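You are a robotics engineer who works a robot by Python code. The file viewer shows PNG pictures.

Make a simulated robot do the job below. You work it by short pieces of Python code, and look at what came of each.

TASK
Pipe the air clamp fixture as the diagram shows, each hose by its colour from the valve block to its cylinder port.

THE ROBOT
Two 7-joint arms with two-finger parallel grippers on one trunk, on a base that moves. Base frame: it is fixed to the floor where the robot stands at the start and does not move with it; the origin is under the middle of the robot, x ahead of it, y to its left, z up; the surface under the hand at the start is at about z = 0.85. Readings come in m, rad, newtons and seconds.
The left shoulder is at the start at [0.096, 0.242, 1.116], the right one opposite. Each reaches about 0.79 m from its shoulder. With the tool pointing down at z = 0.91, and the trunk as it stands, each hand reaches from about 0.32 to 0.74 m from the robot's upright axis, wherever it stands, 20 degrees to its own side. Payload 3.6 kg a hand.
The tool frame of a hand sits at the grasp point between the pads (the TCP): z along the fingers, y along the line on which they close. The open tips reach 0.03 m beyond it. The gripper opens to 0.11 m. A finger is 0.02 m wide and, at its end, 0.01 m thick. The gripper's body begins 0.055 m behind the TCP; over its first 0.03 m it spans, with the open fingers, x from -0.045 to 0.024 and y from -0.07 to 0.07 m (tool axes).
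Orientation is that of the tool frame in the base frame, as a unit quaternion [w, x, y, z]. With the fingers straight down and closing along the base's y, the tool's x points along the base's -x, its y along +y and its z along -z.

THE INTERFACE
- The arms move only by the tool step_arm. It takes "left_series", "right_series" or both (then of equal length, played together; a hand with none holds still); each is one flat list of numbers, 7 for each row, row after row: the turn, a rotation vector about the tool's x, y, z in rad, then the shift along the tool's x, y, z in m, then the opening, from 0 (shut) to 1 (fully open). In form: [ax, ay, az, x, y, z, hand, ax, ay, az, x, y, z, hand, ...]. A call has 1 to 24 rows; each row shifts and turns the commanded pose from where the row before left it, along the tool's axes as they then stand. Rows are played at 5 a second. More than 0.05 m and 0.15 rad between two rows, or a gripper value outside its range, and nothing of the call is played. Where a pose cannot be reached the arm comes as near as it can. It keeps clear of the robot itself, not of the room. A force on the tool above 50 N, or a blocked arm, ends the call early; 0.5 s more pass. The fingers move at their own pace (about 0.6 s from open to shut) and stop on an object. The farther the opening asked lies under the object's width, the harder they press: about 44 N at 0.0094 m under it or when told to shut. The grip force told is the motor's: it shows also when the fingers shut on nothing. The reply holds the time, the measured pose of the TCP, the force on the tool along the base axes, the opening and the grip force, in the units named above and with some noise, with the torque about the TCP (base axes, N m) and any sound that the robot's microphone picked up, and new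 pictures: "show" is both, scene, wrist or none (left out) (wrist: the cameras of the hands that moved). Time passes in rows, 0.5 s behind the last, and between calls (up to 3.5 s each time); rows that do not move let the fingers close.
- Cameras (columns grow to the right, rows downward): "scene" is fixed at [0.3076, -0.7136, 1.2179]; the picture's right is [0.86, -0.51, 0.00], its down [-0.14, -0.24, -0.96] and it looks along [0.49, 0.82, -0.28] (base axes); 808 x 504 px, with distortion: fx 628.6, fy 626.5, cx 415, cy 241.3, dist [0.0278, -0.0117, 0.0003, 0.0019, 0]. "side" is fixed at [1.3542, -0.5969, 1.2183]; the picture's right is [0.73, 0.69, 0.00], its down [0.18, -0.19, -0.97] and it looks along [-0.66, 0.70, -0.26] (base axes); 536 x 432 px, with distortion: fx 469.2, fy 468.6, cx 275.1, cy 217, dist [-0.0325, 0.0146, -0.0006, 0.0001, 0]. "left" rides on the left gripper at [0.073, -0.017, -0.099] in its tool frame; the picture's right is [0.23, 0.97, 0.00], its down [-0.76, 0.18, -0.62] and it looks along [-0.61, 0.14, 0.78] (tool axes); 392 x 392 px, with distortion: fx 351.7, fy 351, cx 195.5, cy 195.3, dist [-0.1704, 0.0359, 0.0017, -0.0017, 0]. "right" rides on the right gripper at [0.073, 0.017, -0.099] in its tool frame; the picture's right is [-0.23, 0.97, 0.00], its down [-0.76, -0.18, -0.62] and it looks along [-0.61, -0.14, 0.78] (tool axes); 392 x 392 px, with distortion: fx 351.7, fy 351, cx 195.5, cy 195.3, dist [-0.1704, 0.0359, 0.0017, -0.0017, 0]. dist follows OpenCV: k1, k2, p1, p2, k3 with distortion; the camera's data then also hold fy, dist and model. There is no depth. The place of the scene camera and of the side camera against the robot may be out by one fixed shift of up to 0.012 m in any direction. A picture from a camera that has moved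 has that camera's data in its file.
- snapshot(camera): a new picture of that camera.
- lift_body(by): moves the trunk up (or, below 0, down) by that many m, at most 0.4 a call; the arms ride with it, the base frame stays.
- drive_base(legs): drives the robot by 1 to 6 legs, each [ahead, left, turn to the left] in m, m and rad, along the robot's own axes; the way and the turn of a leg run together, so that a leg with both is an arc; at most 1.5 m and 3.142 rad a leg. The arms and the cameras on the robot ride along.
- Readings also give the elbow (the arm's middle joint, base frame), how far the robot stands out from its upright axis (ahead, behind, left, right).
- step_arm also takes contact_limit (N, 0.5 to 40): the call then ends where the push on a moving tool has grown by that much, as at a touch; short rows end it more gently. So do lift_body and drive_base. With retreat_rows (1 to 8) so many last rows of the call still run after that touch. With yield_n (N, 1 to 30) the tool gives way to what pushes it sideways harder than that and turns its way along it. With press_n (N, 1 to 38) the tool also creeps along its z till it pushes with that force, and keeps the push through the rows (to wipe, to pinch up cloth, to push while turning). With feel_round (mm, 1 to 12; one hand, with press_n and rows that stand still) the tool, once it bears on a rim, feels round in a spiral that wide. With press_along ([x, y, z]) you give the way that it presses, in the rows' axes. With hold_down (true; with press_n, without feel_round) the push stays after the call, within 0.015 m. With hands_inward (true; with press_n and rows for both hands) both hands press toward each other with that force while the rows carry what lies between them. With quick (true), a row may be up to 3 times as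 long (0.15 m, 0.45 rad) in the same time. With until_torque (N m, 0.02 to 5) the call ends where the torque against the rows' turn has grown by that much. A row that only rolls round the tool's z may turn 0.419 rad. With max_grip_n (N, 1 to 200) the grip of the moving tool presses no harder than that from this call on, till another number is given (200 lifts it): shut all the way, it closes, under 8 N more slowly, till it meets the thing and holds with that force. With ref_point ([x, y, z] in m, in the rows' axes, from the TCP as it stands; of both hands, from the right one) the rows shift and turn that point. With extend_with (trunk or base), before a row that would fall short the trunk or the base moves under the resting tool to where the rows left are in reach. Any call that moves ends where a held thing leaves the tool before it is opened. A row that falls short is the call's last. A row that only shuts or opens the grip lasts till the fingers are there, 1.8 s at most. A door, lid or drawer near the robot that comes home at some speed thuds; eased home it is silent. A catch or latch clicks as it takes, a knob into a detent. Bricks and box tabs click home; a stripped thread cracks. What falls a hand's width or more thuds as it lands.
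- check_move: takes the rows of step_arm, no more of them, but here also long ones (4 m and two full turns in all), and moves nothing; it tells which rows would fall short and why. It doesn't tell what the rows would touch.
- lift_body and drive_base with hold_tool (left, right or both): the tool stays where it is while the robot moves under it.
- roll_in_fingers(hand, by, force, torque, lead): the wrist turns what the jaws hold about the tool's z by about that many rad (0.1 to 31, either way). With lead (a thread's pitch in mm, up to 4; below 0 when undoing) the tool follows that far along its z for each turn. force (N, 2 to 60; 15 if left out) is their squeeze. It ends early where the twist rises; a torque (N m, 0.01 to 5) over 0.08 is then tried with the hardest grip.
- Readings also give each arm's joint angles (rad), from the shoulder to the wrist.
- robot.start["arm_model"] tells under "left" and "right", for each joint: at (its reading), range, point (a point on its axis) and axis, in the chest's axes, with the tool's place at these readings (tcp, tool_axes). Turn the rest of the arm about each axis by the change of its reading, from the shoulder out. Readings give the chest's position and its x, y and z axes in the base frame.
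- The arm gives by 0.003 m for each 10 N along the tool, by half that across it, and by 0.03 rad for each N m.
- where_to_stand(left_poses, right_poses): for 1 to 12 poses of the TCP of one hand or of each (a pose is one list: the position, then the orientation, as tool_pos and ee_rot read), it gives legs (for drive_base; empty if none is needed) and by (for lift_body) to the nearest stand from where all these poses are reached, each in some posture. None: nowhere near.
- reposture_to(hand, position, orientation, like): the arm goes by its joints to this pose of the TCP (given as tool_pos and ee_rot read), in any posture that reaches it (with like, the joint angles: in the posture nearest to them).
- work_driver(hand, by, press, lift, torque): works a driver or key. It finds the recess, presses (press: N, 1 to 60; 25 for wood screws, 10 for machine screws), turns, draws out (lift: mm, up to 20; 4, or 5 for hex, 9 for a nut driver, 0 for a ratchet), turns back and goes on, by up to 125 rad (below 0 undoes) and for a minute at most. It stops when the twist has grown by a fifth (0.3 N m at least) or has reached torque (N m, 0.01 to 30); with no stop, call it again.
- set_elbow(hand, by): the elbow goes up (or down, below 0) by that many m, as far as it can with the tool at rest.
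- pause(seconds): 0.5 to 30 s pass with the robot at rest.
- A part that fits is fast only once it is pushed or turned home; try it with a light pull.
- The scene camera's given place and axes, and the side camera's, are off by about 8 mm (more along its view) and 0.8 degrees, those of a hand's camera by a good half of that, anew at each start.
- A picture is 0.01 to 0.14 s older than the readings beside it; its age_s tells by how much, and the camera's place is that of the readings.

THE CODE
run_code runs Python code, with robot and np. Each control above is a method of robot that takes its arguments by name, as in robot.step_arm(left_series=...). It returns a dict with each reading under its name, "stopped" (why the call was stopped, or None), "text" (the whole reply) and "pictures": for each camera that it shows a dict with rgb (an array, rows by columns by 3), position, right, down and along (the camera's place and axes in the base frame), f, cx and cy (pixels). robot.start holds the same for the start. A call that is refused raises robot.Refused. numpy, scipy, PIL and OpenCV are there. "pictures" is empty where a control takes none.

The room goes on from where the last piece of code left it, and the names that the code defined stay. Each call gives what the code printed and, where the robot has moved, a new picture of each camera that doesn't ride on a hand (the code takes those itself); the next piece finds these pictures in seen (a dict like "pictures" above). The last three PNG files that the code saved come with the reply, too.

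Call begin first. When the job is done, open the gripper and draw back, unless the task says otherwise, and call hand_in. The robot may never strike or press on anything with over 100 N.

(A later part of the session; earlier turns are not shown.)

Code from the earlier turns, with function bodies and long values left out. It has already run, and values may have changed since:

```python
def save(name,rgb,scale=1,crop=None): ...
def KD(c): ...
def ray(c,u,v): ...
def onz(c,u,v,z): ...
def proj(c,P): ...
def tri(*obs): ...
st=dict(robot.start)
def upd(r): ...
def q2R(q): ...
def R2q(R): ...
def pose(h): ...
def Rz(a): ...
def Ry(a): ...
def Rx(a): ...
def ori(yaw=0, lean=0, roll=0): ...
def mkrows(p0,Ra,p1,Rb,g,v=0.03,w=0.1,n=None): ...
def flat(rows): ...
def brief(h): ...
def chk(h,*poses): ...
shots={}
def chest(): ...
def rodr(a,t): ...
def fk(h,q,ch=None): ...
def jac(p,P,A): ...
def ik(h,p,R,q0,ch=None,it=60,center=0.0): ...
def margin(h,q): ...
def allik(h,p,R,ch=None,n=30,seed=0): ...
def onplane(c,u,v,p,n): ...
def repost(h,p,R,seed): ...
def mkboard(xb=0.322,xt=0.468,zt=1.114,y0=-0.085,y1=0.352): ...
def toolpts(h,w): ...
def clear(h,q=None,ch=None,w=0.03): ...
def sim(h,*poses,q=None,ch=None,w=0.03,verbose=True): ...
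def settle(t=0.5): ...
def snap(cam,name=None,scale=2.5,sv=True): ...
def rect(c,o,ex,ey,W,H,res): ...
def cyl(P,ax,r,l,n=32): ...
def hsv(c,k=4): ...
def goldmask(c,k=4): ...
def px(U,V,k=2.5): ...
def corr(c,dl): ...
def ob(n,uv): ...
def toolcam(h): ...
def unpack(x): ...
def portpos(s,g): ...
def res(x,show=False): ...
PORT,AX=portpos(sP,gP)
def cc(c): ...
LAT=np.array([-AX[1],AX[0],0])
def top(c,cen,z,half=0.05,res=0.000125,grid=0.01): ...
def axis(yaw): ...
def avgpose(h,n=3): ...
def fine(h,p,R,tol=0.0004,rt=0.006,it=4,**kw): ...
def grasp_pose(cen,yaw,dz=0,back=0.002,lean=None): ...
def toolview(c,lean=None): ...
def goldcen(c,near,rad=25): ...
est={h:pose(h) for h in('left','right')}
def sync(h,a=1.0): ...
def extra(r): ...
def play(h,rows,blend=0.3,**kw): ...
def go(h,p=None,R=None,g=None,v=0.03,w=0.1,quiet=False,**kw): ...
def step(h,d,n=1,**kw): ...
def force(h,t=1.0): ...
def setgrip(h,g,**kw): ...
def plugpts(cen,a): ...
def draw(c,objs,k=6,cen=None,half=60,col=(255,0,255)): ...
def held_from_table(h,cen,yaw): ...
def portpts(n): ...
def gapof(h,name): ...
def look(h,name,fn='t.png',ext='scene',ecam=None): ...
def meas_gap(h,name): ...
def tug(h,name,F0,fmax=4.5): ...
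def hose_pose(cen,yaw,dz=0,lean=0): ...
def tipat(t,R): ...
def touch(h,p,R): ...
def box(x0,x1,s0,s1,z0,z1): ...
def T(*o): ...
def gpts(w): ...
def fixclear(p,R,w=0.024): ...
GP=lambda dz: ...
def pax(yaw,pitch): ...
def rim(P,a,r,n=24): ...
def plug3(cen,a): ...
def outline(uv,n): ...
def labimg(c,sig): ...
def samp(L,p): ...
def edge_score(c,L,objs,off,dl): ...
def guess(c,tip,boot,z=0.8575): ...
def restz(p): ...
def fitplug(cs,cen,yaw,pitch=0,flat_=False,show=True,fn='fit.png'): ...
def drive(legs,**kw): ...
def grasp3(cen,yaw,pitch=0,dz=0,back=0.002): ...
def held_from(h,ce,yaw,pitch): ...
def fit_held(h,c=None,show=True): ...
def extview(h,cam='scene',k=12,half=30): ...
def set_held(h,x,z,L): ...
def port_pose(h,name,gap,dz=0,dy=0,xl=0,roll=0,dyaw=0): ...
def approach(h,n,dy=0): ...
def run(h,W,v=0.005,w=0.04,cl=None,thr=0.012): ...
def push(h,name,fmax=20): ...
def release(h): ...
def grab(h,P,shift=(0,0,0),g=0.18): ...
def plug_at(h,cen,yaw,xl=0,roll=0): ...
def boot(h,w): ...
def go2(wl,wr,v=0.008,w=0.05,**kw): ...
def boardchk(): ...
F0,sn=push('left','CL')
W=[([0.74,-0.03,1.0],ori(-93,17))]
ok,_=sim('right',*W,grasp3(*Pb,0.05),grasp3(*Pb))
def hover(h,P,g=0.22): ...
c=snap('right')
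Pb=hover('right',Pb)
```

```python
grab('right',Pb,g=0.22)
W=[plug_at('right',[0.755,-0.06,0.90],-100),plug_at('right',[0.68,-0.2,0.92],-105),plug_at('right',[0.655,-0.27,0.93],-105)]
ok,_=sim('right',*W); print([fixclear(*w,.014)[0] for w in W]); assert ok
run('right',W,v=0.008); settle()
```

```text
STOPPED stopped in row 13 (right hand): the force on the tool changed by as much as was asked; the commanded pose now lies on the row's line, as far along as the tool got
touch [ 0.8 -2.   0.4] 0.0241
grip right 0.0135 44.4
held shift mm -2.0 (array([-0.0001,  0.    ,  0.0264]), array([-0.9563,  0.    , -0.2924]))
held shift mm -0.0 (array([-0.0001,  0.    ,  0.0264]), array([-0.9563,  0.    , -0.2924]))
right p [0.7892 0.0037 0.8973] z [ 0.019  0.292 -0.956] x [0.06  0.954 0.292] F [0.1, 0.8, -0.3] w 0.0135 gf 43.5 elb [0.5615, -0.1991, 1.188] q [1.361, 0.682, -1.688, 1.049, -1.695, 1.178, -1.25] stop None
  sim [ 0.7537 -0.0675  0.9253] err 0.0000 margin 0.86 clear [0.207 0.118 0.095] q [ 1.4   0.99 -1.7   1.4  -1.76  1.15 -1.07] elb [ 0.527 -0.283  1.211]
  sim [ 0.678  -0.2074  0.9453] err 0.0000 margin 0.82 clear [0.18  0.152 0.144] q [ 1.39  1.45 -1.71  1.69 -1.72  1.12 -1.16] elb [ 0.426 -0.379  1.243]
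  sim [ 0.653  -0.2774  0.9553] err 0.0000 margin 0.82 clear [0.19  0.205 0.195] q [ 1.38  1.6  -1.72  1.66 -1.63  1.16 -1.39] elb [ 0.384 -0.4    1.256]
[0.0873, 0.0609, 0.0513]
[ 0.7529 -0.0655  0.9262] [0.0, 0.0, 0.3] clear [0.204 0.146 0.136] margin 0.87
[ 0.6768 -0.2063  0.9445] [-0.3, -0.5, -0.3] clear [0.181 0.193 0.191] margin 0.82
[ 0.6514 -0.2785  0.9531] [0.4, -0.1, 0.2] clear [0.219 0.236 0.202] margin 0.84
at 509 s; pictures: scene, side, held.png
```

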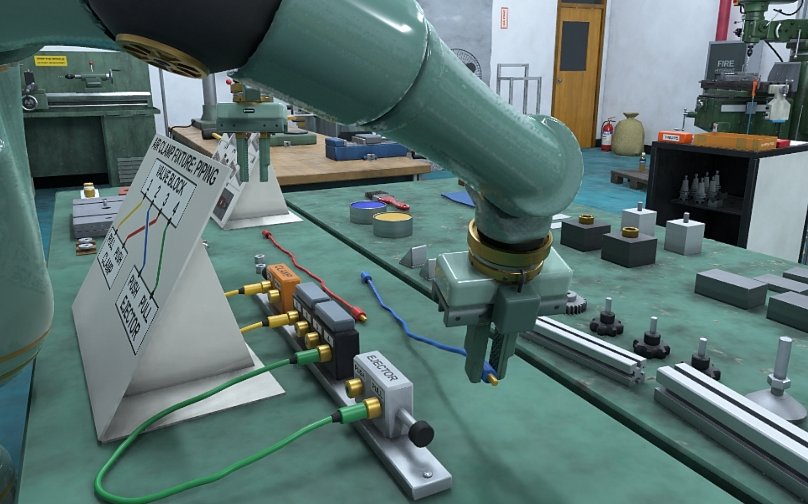

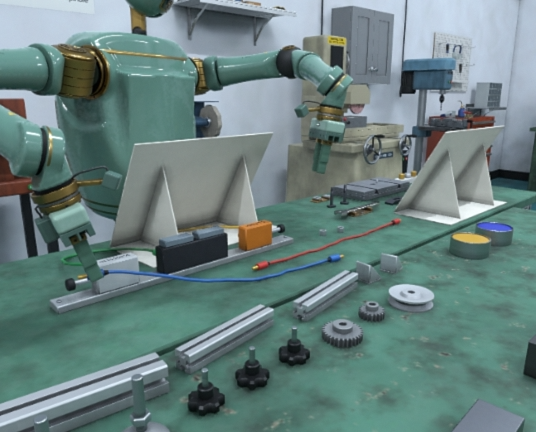

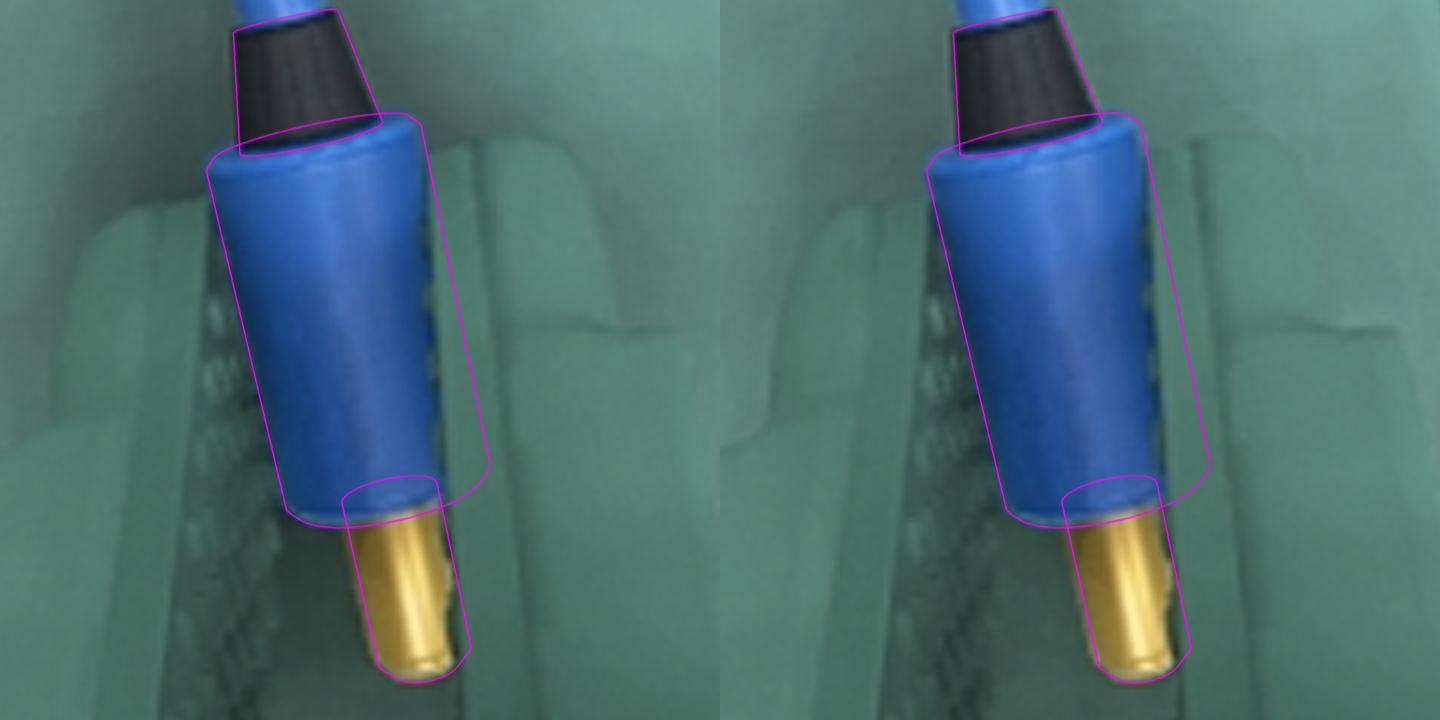

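```python
S=cc(snap('scene'));D=cc(snap('side')); e=tri((S,365.5,277),(D,334,258.5)); print(e)
def drive_to(x,y,th,**kw):
    bx,by,bt=st['robot x, y, heading']; legs=[]
    if abs(x-bx)+abs(y-by)>0.012:
        c,s=np.cos(bt),np.sin(bt); legs.append([float(c*(x-bx)+s*(y-by)),float(-s*(x-bx)+c*(y-by)),0.0])
    if abs(th-bt)>0.01: legs.append([0.0,0.0,float(th-bt)])
    r=drive(legs,**kw); print(clear('left'),clear('right')); return r
drive([[0,0,-0.3]],hold_tool='both'); drive_to(0.145,0.0,-0.25,hold_tool='both'); brief('left');brief('right'); boardchk()
W=[([0.73,0.24,1.0],ori(85,17))]; ok,_=sim('left',*W); assert ok
go('left',*W[0],g=0.6,v=0.02); settle(); snap('left','c2')
```

```text
(array([0.7761, 0.2283, 0.8507]), array([0.0013, 0.0013]))
drive None [0.1522, 0.1103, 0.005] [0.183, 0.1079, 1.2686]
drive None [0.145, -0.0031, -0.247] [0.1739, -0.0103, 1.2685]
[0.088 0.124 0.171] [0.219 0.241 0.313]
left p [0.629  0.3597 1.0516] z [-0.087 -0.141 -0.986] x [-0.499 -0.85   0.166] F [0.0, -0.4, -0.2] w 0.0223 gf 0.1 elb [0.381, 0.5055, 1.2769] q [2.046, 1.468, -2.087, 1.754, 2.292, -1.738, 2.073] stop None
right p [ 0.6527 -0.277   0.955 ] z [ 0.079  0.284 -0.955] x [0.253 0.921 0.295] F [-0.8, 0.2, 0.4] w 0.0135 gf 44.0 elb [0.3776, -0.4351, 1.2027] q [1.447, 0.496, -1.655, 1.211, -1.82, 1.342, -1.271] stop None
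board shift px [(0, -1, 0.87), (0, 0, 0.41), (0, 0, 1.0)]
  sim [0.73 0.24 1.  ] err 0.0000 margin 0.46 clear [0.093 0.114 0.121] q [ 1.81  1.02 -2.09  1.4   2.38 -1.27  2.29] elb [0.493 0.419 1.281]
left p [0.7294 0.2381 0.9983] z [-0.03  -0.295 -0.955] x [-0.083 -0.951  0.297] F [0.8, -0.3, 0.1] w 0.0661 gf 0.0 elb [0.494, 0.4177, 1.2819] q [1.77, 1.011, -2.065, 1.388, 2.365, -1.264, 2.286] stop None
at 520 s; pictures: scene, side, c2.png
```

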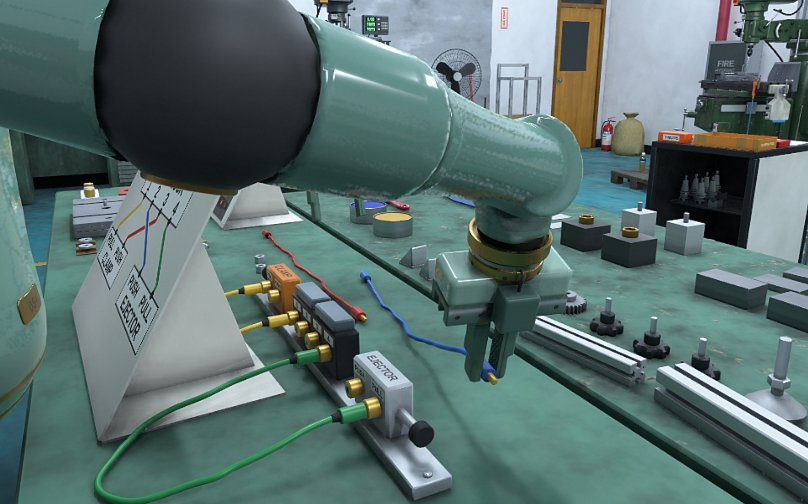

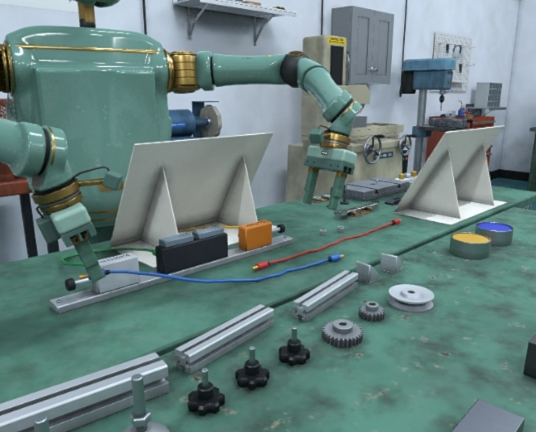

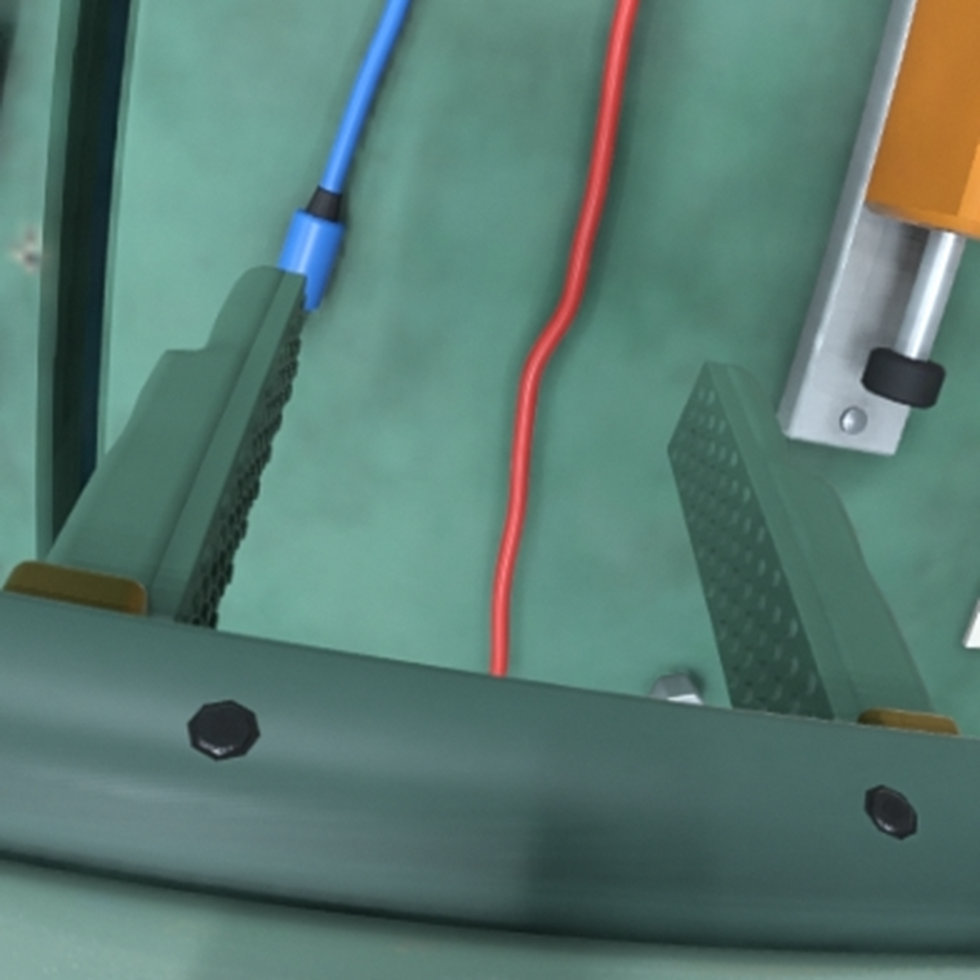

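```python
c=shots['c2']; b=onz(cc(c),*px(330,191),.8575); f=onz(cc(c),*px(300,305),.8575); yw=np.degrees(np.arctan2(*(f-b)[1::-1])); Pl=(b+0.021*axis(yw),yw,0); print(Pl)
Pl=hover('left',Pl)
```

```text
(array([0.7747, 0.2321, 0.8575]), np.float64(79.74521506564294), 0)
  sim [0.7759 0.2388 0.9368] err 0.0000 margin 0.36 clear [0.192 0.079 0.076] q [ 1.54  0.79 -1.98  0.93  2.51 -1.3   1.96] elb [0.528 0.358 1.234]
  sim [0.7759 0.2388 0.8818] err 0.0000 margin 0.33 clear [0.213 0.047 0.043] q [ 1.4   0.7  -1.95  0.75  2.53 -1.25  1.83] elb [0.532 0.333 1.197]
plug [0.776  0.2299 0.8575] yaw 76.4 pitch 0.0 off [-0. -0.] score 1667
left p [0.777  0.2373 0.9087] z [-0.066 -0.289 -0.955] x [-0.219 -0.93   0.297] F [0.1, 0.2, -0.1] w 0.0237 gf 0.1 elb [0.5312, 0.3434, 1.2103] q [1.445, 0.731, -1.923, 0.82, 2.506, -1.307, 1.861] stop None
[0.221 0.059 0.055]
plug [0.775  0.23   0.8576] yaw 76.5 pitch 0.7 off [-1.7 -0.2 -1.3  0.7  1.1  4.4 -0.2  1.6] score 5277
plug [0.7755 0.2302 0.8575] yaw 76.4 pitch 0.0 off [-0.8 -0.4 -0.3  0.5] score 3257
at 524 s; pictures: scene, side, c1.png, f1.png
```

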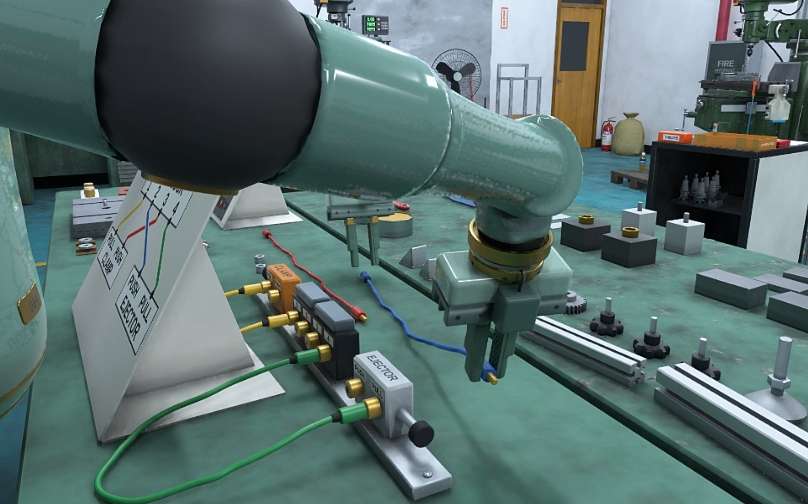

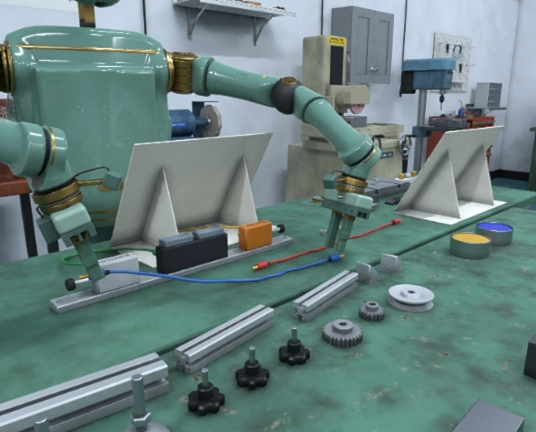

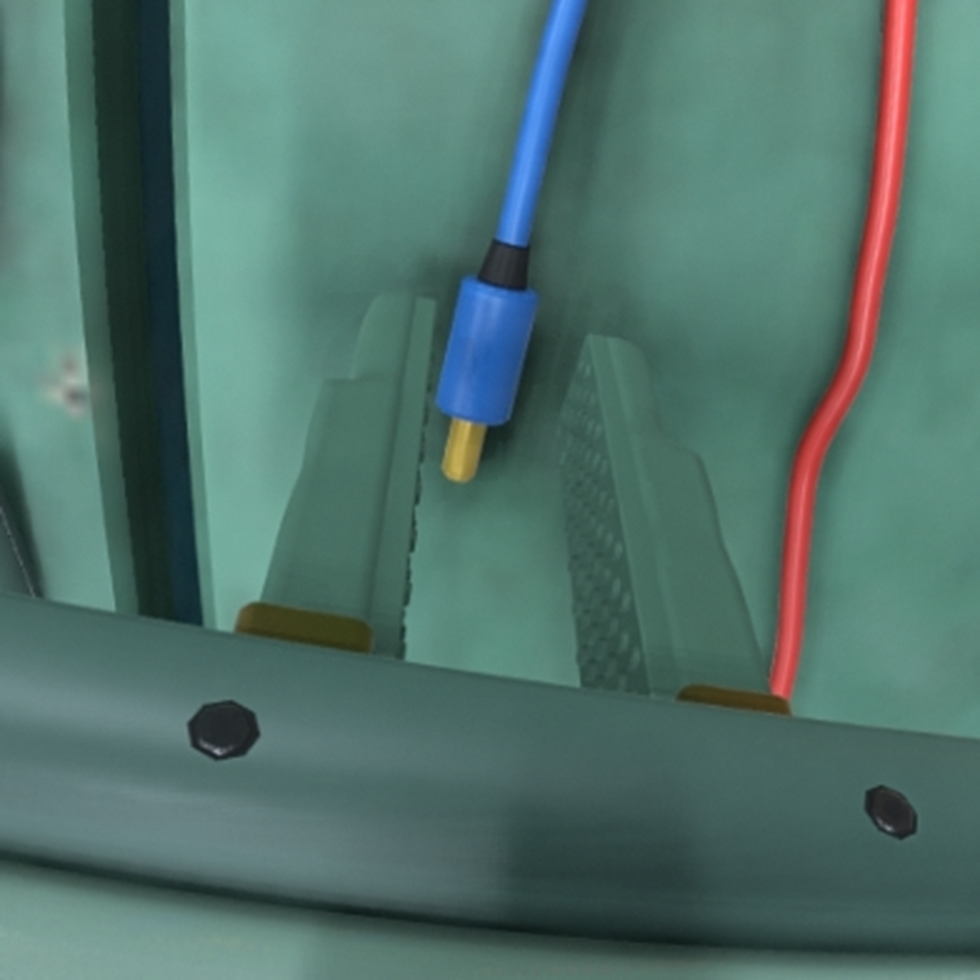

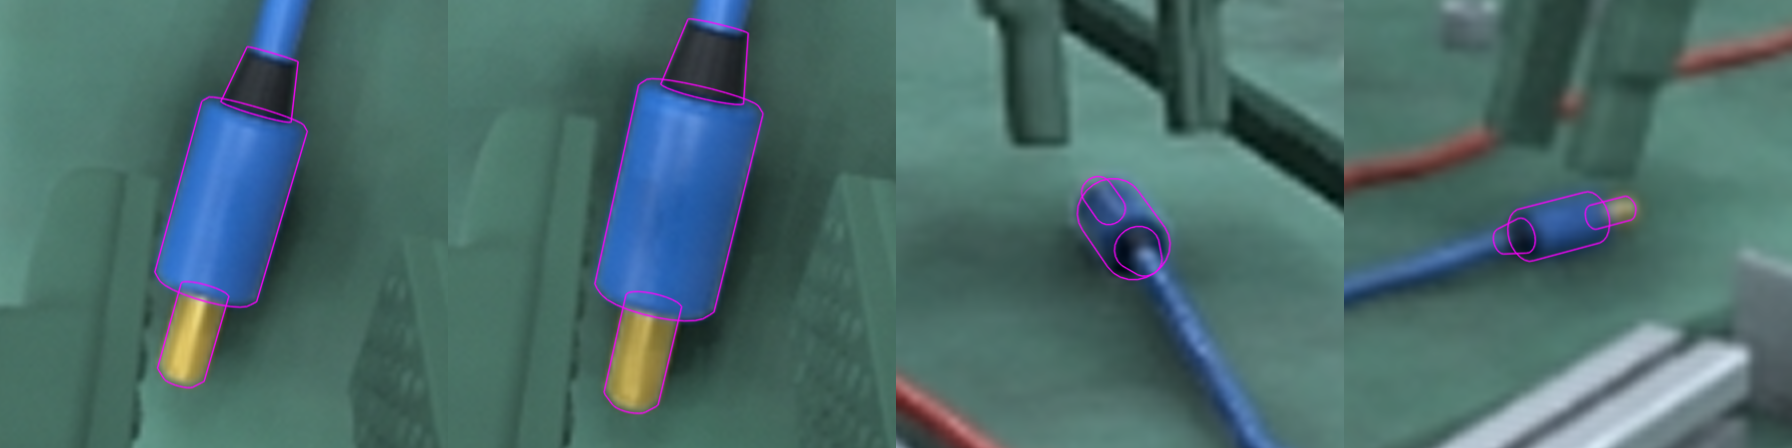

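```python
grab('left',Pl,g=0.22)
WL=[plug_at('left',[0.74,0.17,0.96],72),plug_at('left',[0.66,0.12,1.04],55,-4),plug_at('left',[0.615,0.06,1.03],35,-2),plug_at('left',[0.605,0.05,0.97],30,2)]
WR=[plug_at('right',[0.665,-0.275,0.97],-95),plug_at('right',[0.61,-0.29,1.04],-60,-4),plug_at('right',[0.57,-0.23,1.03],-25,-2),plug_at('right',[0.55,-0.19,0.975],-10,2)]
print([np.linalg.norm(boot('left',a)-boot('right',b)).round(3) for a,b in zip(WL,WR)], np.linalg.norm(boot('left',est['left'])-boot('right',est['right'])))
A2=approach('left','2'); AE=[port_pose('right','ES',0.02,0.05,0,xl=3),port_pose('right','ES',0.018)]
sim('left',*WL,*A2,port_pose('left','2',0)); sim('right',*WR,*AE,port_pose('right','ES',0)); print([fixclear(*w,.014)[0] for w in WL+WR+AE])
```

```text
STOPPED stopped in row 10 (left hand): the force on the tool changed by as much as was asked; the commanded pose now lies on the row's line, as far along as the tool got
touch [ 1.2  1.6 -0.6] 0.0238
grip left 0.013 44.2
held shift mm -1.8 (array([-0.0003,  0.    ,  0.0263]), array([-0.9563,  0.    , -0.2924]))
held shift mm -0.2 (array([-0.0001,  0.    ,  0.0264]), array([-0.9563,  0.    , -0.2924]))
left p [0.7767 0.2372 0.896 ] z [-0.07  -0.279 -0.958] x [-0.227 -0.93   0.288] F [-1.4, 0.1, -0.1] w 0.013 gf 44.0 elb [0.532, 0.3383, 1.2022] q [1.412, 0.71, -1.901, 0.777, 2.492, -1.306, 1.838] stop None
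[np.float64(0.41), np.float64(0.378), np.float64(0.273), np.float64(0.233)] 0.47638322470938266
  sim [0.7424 0.1773 0.9853] err 0.0000 margin 0.40 clear [0.198 0.062 0.059] q [ 1.67  0.83 -1.98  1.26  2.4  -1.33  2.15] elb [0.526 0.369 1.266]
  sim [0.6634 0.1248 1.0657] err 0.0000 margin 0.48 clear [0.12  0.114 0.11 ] q [ 1.91  0.87 -2.01  1.69  2.36 -1.47  2.33] elb [0.515 0.382 1.317]
  sim [0.6205 0.0639 1.0555] err 0.0000 margin 0.48 clear [0.092 0.148 0.138] q [ 1.85  0.73 -1.95  1.74  2.38 -1.48  2.18] elb [0.536 0.343 1.311]
  sim [0.6124 0.0543 0.995 ] err 0.0000 margin 0.50 clear [0.08  0.112 0.108] q [ 1.69  0.69 -1.94  1.66  2.33 -1.41  2.02] elb [0.544 0.329 1.272]
  sim [ 0.5828 -0.0016  0.9901] err 0.0000 margin 0.36 clear [0.059 0.107 0.095] q [ 1.62  0.43 -1.88  1.48  2.5  -1.69  1.65] elb [0.562 0.249 1.254]
  sim [0.5521 0.0002 0.9695] err 0.0000 margin 0.37 clear [0.034 0.088 0.084] q [ 1.57  0.44 -1.9   1.55  2.48 -1.64  1.67] elb [0.56  0.253 1.24 ]
  sim [0.5432 0.0008 0.9349] err 0.0000 margin 0.45 clear [0.029 0.068 0.068] q [ 1.51  0.43 -1.91  1.56  2.35 -1.55  1.66] elb [0.558 0.252 1.221]
  sim [0.5414 0.0009 0.9164] err 0.0000 margin 0.62 clear [0.024 0.052 0.066] q [ 1.51  0.45 -1.94  1.67  2.11 -1.43  1.75] elb [0.557 0.257 1.219]
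  sim [ 0.5594 -0.0002  0.9164] err 0.0000 margin 0.64 clear [0.039 0.061 0.066] q [ 1.5   0.44 -1.93  1.59  2.14 -1.45  1.7 ] elb [0.557 0.253 1.218]
  sim [ 0.6643 -0.2826  0.9953] err 0.0000 margin 0.85 clear [0.223 0.247 0.311] q [ 1.53  0.45 -1.67  1.1  -1.76  1.48 -1.56] elb [ 0.389 -0.426  1.232]
  sim [ 0.6129 -0.2951  1.0657] err 0.0000 margin 0.79 clear [0.201 0.262 0.315] q [ 1.73  0.54 -1.78  1.33 -1.76  1.72 -2.13] elb [ 0.373 -0.451  1.289]
  sim [ 0.5761 -0.2329  1.0555] err 0.0000 margin 0.45 clear [0.122 0.204 0.325] q [ 1.76  0.43 -1.84  1.45 -1.75  1.77 -2.55] elb [ 0.393 -0.423  1.295]
  sim [ 0.5584 -0.1915  1.    ] err 0.0000 margin 0.28 clear [0.069 0.144 0.291] q [ 1.66  0.3  -1.89  1.4  -1.76  1.74 -2.72] elb [ 0.414 -0.388  1.265]
  sim [ 0.5302 -0.1719  0.966 ] err 0.0000 margin 0.28 clear [0.046 0.099 0.278] q [ 1.6   0.27 -1.91  1.47 -1.8   1.69 -2.71] elb [ 0.417 -0.38   1.246]
  sim [ 0.5309 -0.1719  0.9164] err 0.0000 margin 0.31 clear [0.046 0.089 0.266] q [ 1.51  0.26 -1.94  1.43 -1.86  1.57 -2.66] elb [ 0.415 -0.376  1.217]
  sim [ 0.5489 -0.173   0.9164] err 0.0000 margin 0.27 clear [0.058 0.102 0.256] q [ 1.51  0.22 -1.94  1.34 -1.84  1.59 -2.73] elb [ 0.419 -0.365  1.217]
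[0.1092, 0.1176, 0.0928, 0.0308, 0.077, 0.1241, 0.1019, 0.0468, 0.0399, 0.0217]
at 533 s; pictures: scene, side, held.png
```

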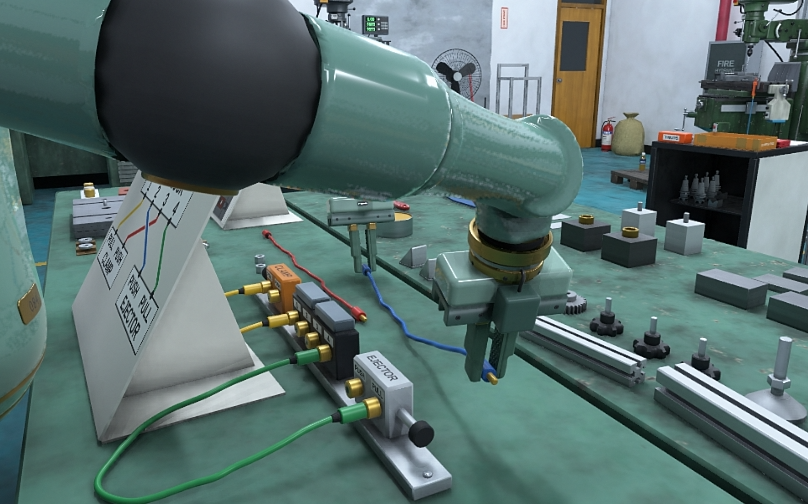

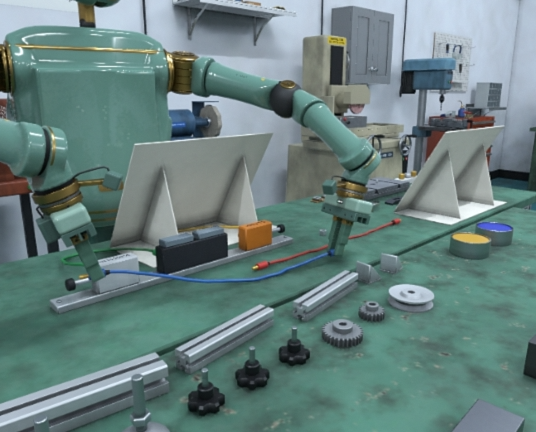

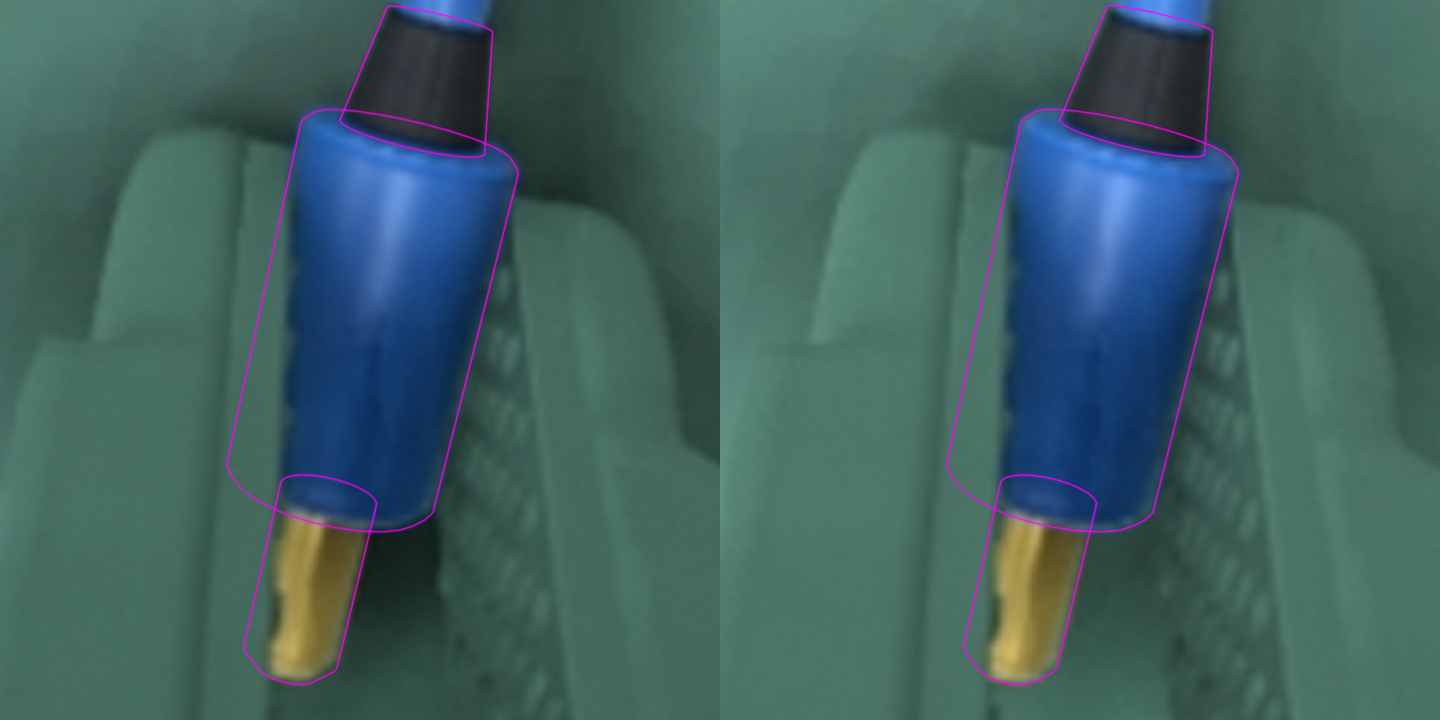

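```python
WL[0]=plug_at('left',[0.745,0.20,0.98],70); WR[0]=plug_at('right',[0.665,-0.27,0.98],-88)
for i in range(3):
    ok=go2(WL[i],WR[i],v=0.007 if i<2 else 0.005); assert ok
    if i==1: settle(); save('s0.png',snap('side')['rgb'],2.5,(40,100,380,340))
settle(); snap('right','c1'); snap('left','c2')
```

```text
left [0.7451 0.207  1.006 ] [-1.0, -0.4, -0.5] 0.013 clear [0.2   0.11  0.106] margin 0.44
right [ 0.6671 -0.2772  1.0051] [0.1, -0.1, -0.5] 0.0135 clear [0.222 0.259 0.305] margin 0.81
left [0.6638 0.1264 1.0684] [0.3, -0.4, -0.7] 0.013 clear [0.12  0.144 0.138] margin 0.52
right [ 0.6131 -0.2946  1.0644] [-0.3, -0.4, -0.2] 0.0135 clear [0.2   0.273 0.34 ] margin 0.79
left [0.6228 0.0644 1.0566] [0.4, -0.6, -0.7] 0.013 clear [0.093 0.141 0.13 ] margin 0.5
right [ 0.5746 -0.2335  1.055 ] [0.8, -0.3, 0.9] 0.0135 clear [0.123 0.205 0.326] margin 0.45
at 546 s; pictures: scene, side, s0.png, c1.png, c2.png
```

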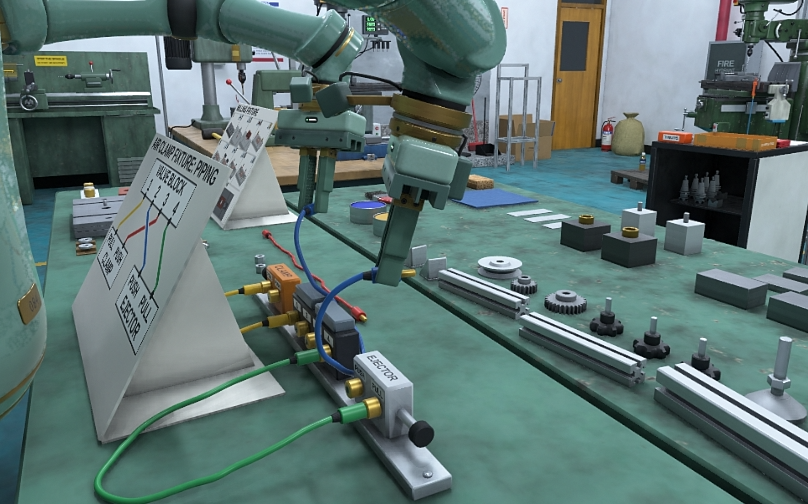

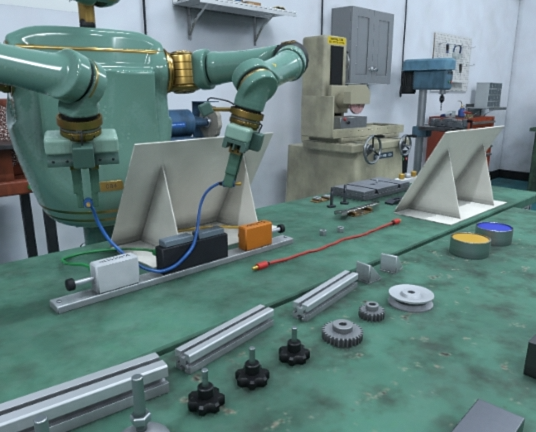

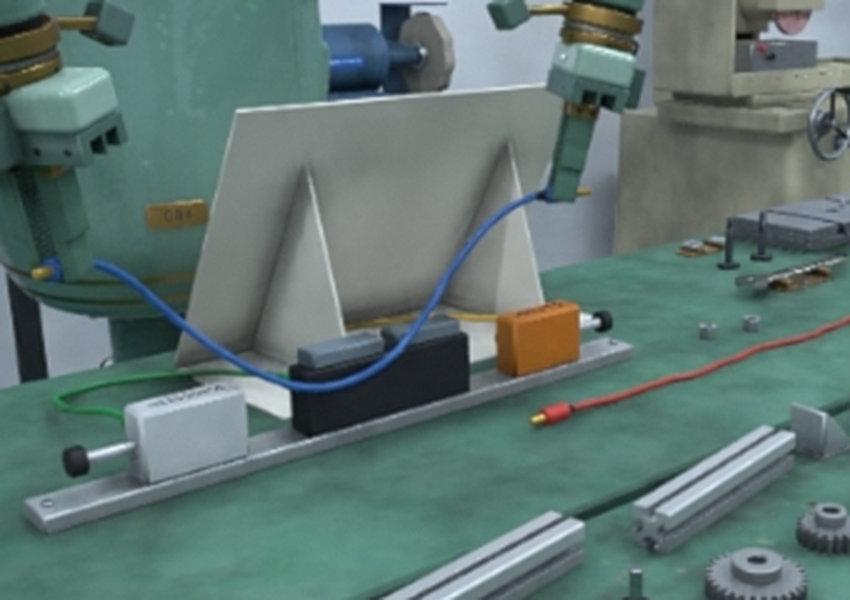

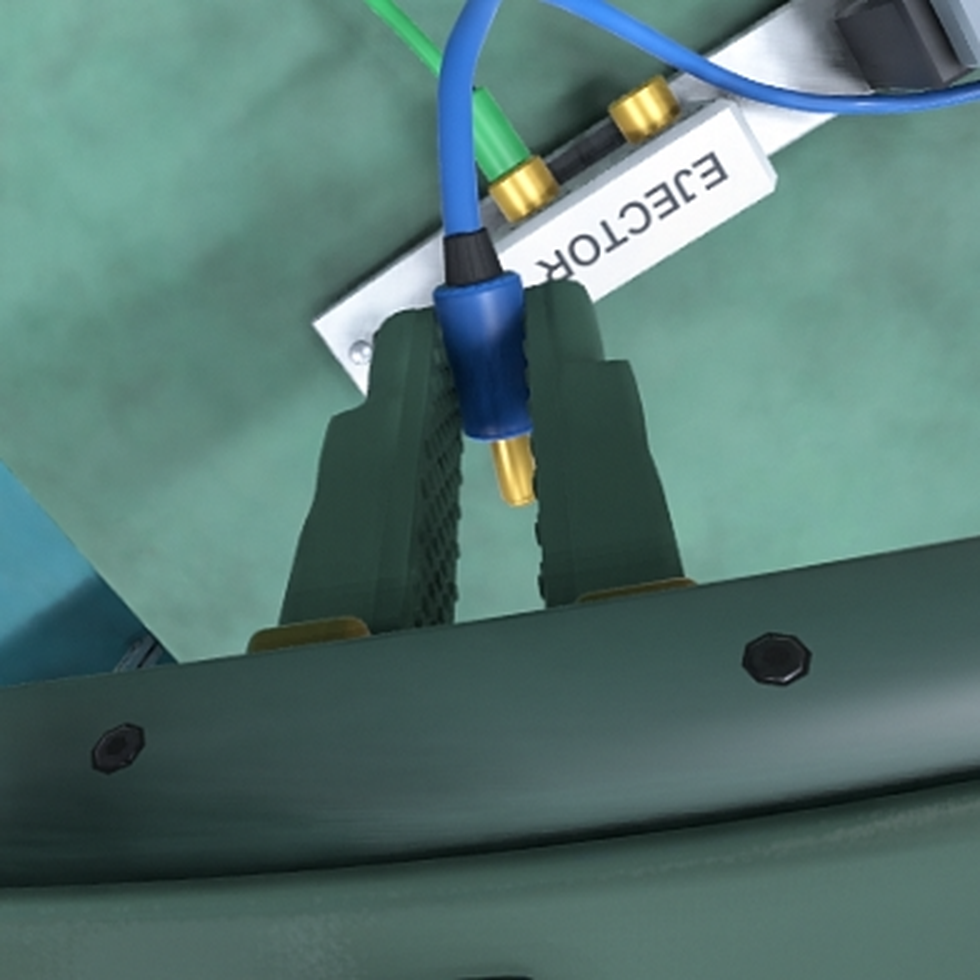

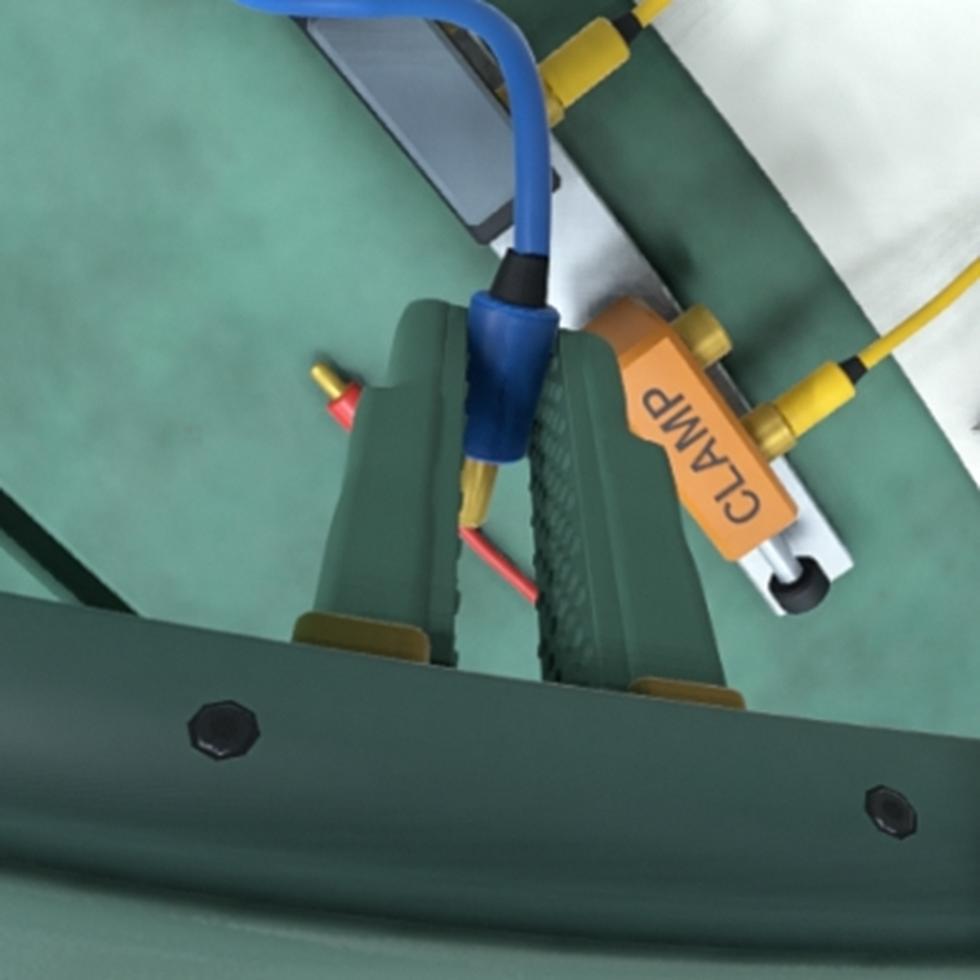

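```python
wl=plug_at('left',[0.655,0.145,1.075],50,-6); wr=plug_at('right',[0.61,-0.29,1.075],-50,-6)
print(np.linalg.norm(boot('left',wl)-boot('right',wr))); a,_=sim('left',wl); b,_=sim('right',wr); assert a and b
go2(wl,wr,v=0.005); settle(1.0); save('s0.png',snap('side')['rgb'],2.5,(40,100,380,340))
```

```text
0.40550699435920157
  sim [0.6582 0.1488 1.1009] err 0.0000 margin 0.45 clear [0.097 0.144 0.134] q [ 1.95  0.94 -1.93  1.73  2.41 -1.65  2.33] elb [0.501 0.4   1.323]
  sim [ 0.6132 -0.2938  1.1009] err 0.0000 margin 0.50 clear [0.139 0.221 0.33 ] q [ 1.83  0.52 -1.82  1.33 -1.76  1.8  -2.31] elb [ 0.375 -0.444  1.315]
left [0.658  0.149  1.0996] [0.4, 0.3, -0.1] 0.013 clear [0.125 0.158 0.15 ] margin 0.45
right [ 0.6133 -0.2953  1.1   ] [0.5, 0.3, 0.0] 0.0135 clear [0.209 0.285 0.343] margin 0.68
at 552 s; pictures: scene, side, s0.png
```

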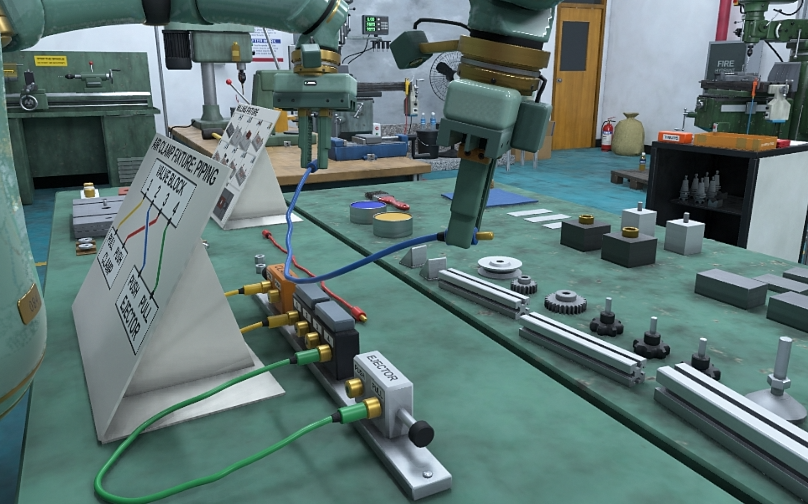

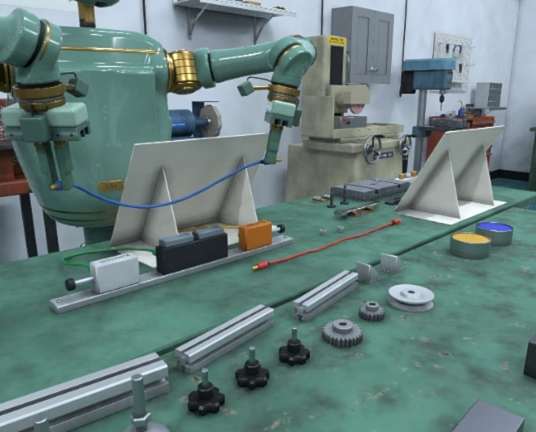

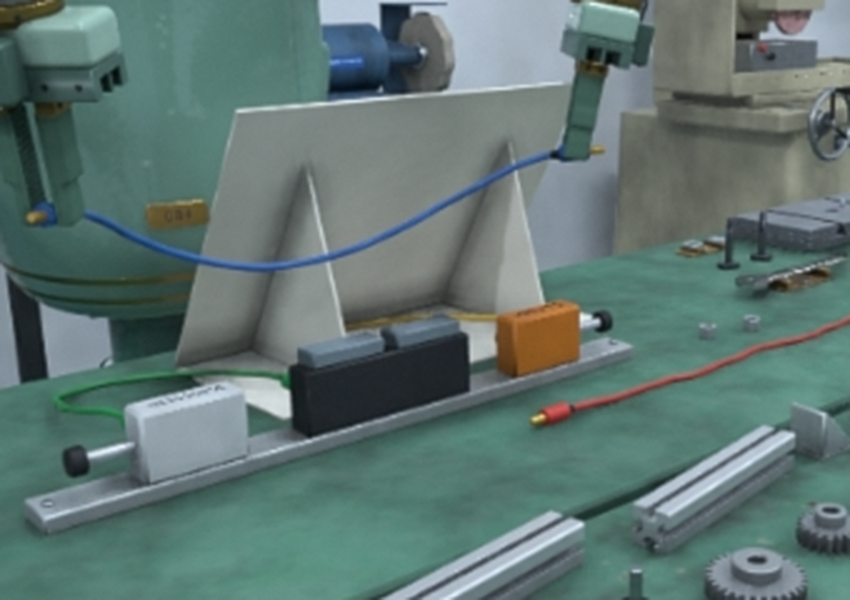

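```python
WL=[plug_at('left',[0.60,0.07,1.07],40,-4),plug_at('left',[0.595,0.045,1.03],28,0)]
WR=[plug_at('right',[0.52,-0.335,1.07],-42,-6),plug_at('right',[0.51,-0.26,1.03],-20,-2)]
print([np.linalg.norm(boot('left',a)-boot('right',b)).round(3) for a,b in zip(WL,WR)])
a,_=sim('left',*WL); b,_=sim('right',*WR); assert a and b
go2(WL[0],WR[0],v=0.005); settle(); save('s0.png',snap('scene')['rgb'],2,(80,130,480,504))
go2(WL[1],WR[1],v=0.004); settle(); snap('left','c2')
```

```text
[np.float64(0.386), np.float64(0.301)]
  sim [0.6045 0.0738 1.0957] err 0.0000 margin 0.46 clear [0.084 0.159 0.15 ] q [ 1.92  0.81 -1.89  1.87  2.39 -1.57  2.38] elb [0.523 0.364 1.326]
  sim [0.6017 0.0486 1.0553] err 0.0000 margin 0.47 clear [0.08  0.138 0.127] q [ 1.78  0.71 -1.86  1.76  2.39 -1.56  2.15] elb [0.54  0.336 1.297]
  sim [ 0.5237 -0.3383  1.0959] err 0.0000 margin 0.65 clear [0.2   0.282 0.35 ] q [ 1.88  0.83 -1.86  1.74 -1.8   1.78 -2.35] elb [ 0.303 -0.509  1.317]
  sim [ 0.5163 -0.2623  1.0555] err 0.0000 margin 0.48 clear [0.126 0.198 0.351] q [ 1.8   0.63 -1.87  1.74 -1.78  1.74 -2.53] elb [ 0.354 -0.47   1.302]
left [0.6037 0.073  1.0961] [0.4, 0.2, 0.0] 0.013 clear [0.084 0.165 0.152] margin 0.45
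right [ 0.5247 -0.3383  1.0961] [0.0, 0.0, -0.6] 0.0135 clear [0.207 0.286 0.362] margin 0.66
left [0.602  0.0485 1.0536] [-0.5, 0.0, -0.8] 0.013 clear [0.08  0.14  0.129] margin 0.47
right [ 0.5155 -0.2618  1.0531] [-0.3, -0.5, -0.2] 0.0135 clear [0.125 0.197 0.35 ] margin 0.48
at 563 s; pictures: scene, side, s0.png, c2.png
```

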